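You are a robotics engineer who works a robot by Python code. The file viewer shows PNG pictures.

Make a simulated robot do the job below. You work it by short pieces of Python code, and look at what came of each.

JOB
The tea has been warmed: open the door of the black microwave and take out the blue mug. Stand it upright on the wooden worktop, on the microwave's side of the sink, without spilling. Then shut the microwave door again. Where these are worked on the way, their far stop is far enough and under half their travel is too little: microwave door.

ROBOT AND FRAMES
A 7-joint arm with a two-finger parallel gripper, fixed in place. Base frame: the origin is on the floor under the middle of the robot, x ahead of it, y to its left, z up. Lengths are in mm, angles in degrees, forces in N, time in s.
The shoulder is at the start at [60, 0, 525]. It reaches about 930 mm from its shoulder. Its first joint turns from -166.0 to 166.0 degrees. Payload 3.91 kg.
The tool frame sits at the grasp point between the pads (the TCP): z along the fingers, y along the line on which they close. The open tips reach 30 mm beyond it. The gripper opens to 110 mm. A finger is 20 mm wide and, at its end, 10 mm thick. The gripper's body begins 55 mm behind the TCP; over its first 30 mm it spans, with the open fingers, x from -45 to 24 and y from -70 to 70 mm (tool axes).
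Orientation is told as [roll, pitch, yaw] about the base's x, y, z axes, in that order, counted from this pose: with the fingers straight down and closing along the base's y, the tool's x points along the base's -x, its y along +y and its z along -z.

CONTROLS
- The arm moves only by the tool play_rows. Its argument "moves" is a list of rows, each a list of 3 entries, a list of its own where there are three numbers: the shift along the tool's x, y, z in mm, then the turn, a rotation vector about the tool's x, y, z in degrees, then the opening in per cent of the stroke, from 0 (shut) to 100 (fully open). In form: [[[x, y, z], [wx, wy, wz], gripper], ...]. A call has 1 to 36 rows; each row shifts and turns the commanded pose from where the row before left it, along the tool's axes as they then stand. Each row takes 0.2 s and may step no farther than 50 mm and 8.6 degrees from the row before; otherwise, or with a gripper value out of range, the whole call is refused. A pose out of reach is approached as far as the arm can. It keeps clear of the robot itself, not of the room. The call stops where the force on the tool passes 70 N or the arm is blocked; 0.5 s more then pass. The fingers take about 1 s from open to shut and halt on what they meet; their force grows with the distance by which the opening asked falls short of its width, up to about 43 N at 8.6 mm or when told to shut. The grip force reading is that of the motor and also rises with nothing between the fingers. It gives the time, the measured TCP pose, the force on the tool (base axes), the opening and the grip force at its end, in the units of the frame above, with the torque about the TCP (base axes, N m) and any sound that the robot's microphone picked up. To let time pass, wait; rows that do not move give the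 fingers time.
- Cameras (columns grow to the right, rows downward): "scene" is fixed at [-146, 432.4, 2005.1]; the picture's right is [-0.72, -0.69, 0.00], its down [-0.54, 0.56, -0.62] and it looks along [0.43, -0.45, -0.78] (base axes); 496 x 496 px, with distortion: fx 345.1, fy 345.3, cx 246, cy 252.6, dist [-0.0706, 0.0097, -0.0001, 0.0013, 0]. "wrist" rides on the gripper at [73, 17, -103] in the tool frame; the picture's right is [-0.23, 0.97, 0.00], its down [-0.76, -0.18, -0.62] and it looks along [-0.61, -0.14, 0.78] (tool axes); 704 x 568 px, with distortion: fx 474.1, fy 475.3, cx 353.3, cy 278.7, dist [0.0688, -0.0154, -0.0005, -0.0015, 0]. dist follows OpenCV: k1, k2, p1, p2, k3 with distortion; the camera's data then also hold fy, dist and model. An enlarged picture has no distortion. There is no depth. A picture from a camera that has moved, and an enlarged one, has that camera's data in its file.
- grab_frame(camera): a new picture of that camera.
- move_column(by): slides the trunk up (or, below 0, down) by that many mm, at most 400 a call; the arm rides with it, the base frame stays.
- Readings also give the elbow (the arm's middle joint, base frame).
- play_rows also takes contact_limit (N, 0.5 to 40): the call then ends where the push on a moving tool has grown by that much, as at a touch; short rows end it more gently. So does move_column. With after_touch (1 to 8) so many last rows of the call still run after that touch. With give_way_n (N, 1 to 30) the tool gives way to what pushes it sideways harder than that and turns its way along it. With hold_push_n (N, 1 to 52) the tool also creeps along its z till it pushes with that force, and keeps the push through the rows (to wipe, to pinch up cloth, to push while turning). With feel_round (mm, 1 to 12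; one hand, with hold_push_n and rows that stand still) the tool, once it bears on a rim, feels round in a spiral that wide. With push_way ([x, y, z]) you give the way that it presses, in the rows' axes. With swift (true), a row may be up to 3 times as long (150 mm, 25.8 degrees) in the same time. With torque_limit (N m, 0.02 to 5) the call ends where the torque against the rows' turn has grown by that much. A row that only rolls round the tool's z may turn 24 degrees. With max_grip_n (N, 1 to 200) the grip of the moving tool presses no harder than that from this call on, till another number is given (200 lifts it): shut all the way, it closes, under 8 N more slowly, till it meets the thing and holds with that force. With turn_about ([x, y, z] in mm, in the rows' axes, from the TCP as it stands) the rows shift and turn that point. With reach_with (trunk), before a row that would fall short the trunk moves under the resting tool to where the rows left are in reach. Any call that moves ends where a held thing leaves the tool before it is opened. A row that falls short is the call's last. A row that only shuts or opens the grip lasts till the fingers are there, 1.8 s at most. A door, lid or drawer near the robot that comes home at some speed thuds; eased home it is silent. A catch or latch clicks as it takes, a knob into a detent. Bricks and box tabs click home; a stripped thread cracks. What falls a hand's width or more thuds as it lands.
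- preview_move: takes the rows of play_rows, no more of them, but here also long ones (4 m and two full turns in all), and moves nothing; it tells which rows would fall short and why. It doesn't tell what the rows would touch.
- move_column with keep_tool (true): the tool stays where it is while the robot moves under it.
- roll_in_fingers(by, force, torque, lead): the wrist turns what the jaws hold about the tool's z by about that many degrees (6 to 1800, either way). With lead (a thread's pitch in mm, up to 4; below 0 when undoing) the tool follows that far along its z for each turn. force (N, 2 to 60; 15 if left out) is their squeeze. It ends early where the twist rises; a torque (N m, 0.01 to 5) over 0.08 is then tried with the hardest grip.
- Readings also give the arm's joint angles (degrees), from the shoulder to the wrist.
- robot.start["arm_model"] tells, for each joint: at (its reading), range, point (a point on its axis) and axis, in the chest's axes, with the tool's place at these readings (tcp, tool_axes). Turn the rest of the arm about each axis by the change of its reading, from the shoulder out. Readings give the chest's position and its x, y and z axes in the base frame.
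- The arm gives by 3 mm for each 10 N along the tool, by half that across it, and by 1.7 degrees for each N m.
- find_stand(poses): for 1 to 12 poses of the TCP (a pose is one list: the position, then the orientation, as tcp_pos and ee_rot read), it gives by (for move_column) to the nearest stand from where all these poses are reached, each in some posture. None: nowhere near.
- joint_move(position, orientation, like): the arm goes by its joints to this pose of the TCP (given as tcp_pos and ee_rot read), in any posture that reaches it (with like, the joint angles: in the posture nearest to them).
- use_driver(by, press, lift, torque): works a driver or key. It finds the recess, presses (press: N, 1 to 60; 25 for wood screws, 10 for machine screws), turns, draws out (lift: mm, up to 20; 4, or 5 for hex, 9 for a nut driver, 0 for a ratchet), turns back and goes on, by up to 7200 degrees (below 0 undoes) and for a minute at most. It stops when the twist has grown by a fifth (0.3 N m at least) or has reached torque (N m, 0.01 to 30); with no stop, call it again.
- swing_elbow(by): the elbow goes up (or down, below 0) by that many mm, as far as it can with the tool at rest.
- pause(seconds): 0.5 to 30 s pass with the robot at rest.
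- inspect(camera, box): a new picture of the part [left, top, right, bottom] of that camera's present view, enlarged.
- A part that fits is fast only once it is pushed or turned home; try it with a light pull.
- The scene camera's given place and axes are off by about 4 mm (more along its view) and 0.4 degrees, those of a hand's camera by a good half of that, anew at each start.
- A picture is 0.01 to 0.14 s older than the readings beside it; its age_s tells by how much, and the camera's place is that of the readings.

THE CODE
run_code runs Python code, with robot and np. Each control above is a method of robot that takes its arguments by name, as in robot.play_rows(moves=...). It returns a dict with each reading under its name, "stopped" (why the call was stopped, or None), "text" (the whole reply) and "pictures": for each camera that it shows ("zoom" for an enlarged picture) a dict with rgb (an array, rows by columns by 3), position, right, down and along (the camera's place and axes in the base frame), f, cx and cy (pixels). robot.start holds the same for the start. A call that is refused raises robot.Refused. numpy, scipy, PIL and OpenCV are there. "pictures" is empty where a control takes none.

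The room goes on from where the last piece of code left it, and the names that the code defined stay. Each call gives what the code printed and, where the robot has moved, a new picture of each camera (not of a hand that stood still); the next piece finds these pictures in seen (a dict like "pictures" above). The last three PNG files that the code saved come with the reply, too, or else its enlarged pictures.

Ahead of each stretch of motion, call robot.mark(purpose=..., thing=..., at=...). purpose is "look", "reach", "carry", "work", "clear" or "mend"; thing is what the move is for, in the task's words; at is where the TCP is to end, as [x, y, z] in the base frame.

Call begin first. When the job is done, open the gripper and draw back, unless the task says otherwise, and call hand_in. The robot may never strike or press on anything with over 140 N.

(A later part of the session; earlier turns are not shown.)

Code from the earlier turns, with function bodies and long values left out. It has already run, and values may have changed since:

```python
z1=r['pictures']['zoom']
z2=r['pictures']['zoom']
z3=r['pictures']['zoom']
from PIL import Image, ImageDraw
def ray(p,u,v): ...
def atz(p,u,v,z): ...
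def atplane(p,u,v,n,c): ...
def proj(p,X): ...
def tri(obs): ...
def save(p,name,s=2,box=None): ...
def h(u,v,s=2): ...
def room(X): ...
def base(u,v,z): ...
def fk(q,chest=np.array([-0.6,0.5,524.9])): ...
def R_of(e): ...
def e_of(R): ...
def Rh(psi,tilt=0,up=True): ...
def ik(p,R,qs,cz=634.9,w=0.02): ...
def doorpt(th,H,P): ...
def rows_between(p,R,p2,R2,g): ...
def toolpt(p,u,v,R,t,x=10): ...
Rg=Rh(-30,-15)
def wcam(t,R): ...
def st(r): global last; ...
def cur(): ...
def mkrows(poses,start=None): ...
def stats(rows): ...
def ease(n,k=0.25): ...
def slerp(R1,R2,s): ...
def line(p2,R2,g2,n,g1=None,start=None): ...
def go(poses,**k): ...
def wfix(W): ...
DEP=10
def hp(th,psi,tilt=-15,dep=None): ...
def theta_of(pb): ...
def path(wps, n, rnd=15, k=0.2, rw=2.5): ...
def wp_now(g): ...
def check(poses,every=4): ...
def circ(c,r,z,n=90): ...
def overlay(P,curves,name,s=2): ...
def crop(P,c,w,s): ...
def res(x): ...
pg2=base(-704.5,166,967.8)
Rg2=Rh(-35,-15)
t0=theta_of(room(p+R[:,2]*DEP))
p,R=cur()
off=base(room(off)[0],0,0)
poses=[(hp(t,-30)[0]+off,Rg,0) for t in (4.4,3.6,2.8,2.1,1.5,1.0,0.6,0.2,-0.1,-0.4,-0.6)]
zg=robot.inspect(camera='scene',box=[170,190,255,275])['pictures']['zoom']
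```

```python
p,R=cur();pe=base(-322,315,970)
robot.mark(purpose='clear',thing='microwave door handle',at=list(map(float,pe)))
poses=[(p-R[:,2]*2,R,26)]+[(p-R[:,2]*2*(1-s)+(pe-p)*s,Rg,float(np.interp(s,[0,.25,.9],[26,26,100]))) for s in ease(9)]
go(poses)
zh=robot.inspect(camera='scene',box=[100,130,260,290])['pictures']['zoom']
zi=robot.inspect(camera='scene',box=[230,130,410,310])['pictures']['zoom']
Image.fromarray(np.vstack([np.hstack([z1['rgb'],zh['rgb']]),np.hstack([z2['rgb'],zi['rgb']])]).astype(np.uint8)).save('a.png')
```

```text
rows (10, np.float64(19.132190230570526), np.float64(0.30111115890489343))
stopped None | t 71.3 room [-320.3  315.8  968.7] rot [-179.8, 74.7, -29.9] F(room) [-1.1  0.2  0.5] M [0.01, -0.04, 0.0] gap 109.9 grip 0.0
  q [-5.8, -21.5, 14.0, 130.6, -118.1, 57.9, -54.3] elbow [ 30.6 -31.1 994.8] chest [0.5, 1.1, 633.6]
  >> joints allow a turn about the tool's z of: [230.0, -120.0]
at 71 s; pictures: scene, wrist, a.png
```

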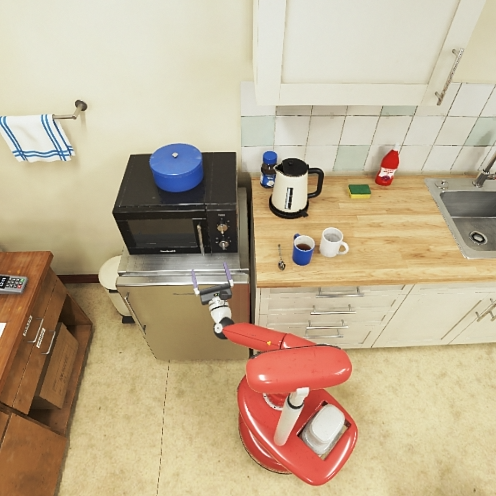

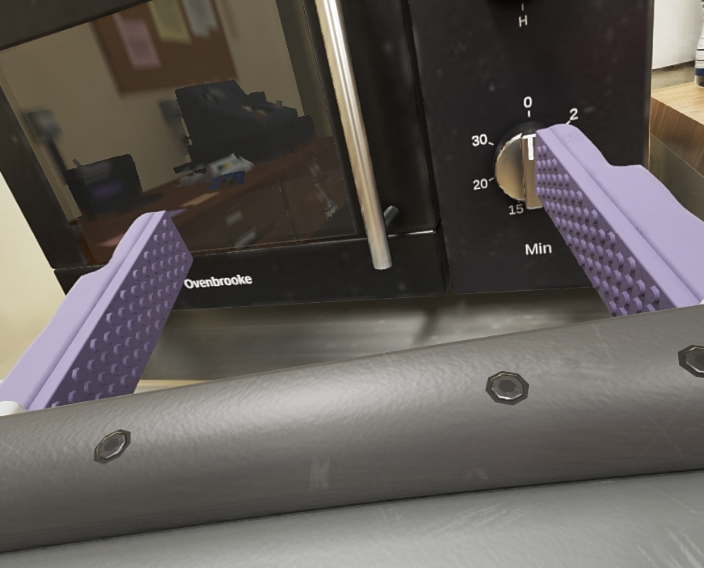

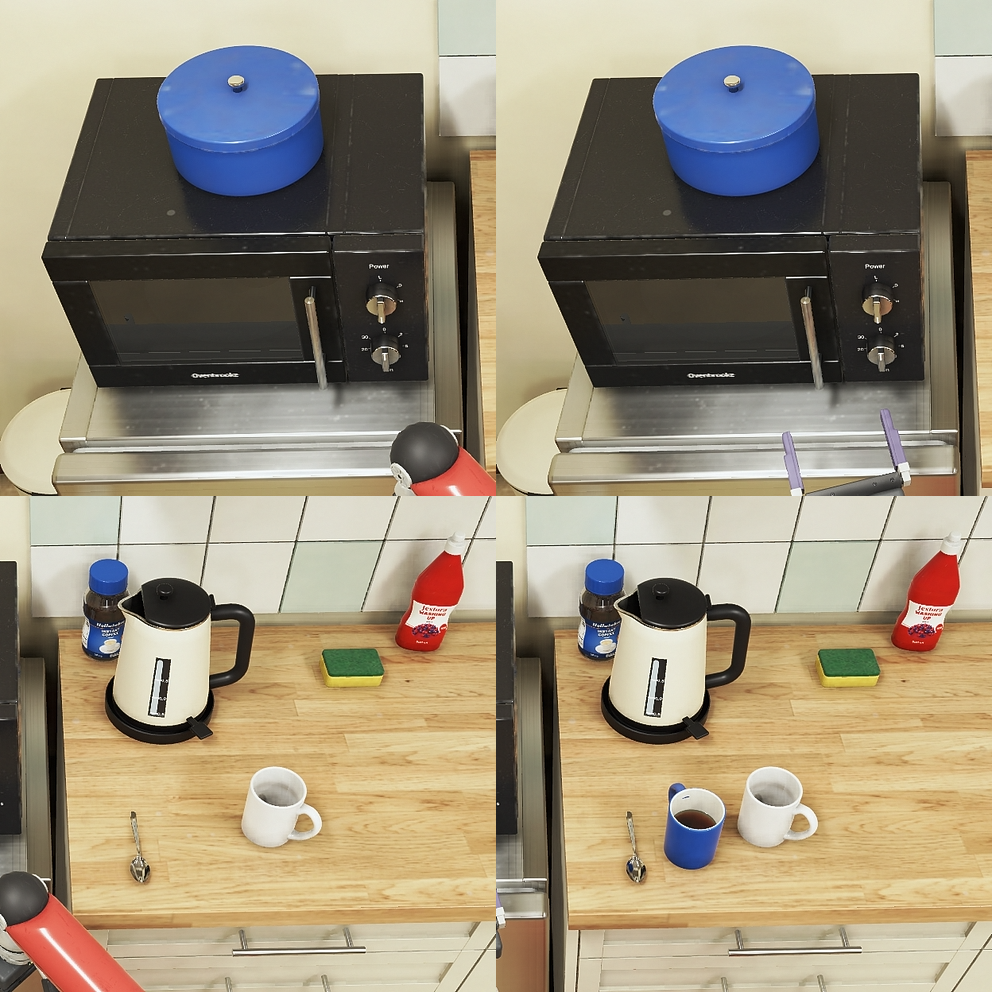

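Request:
hand_in()

```text
Handed in.
```

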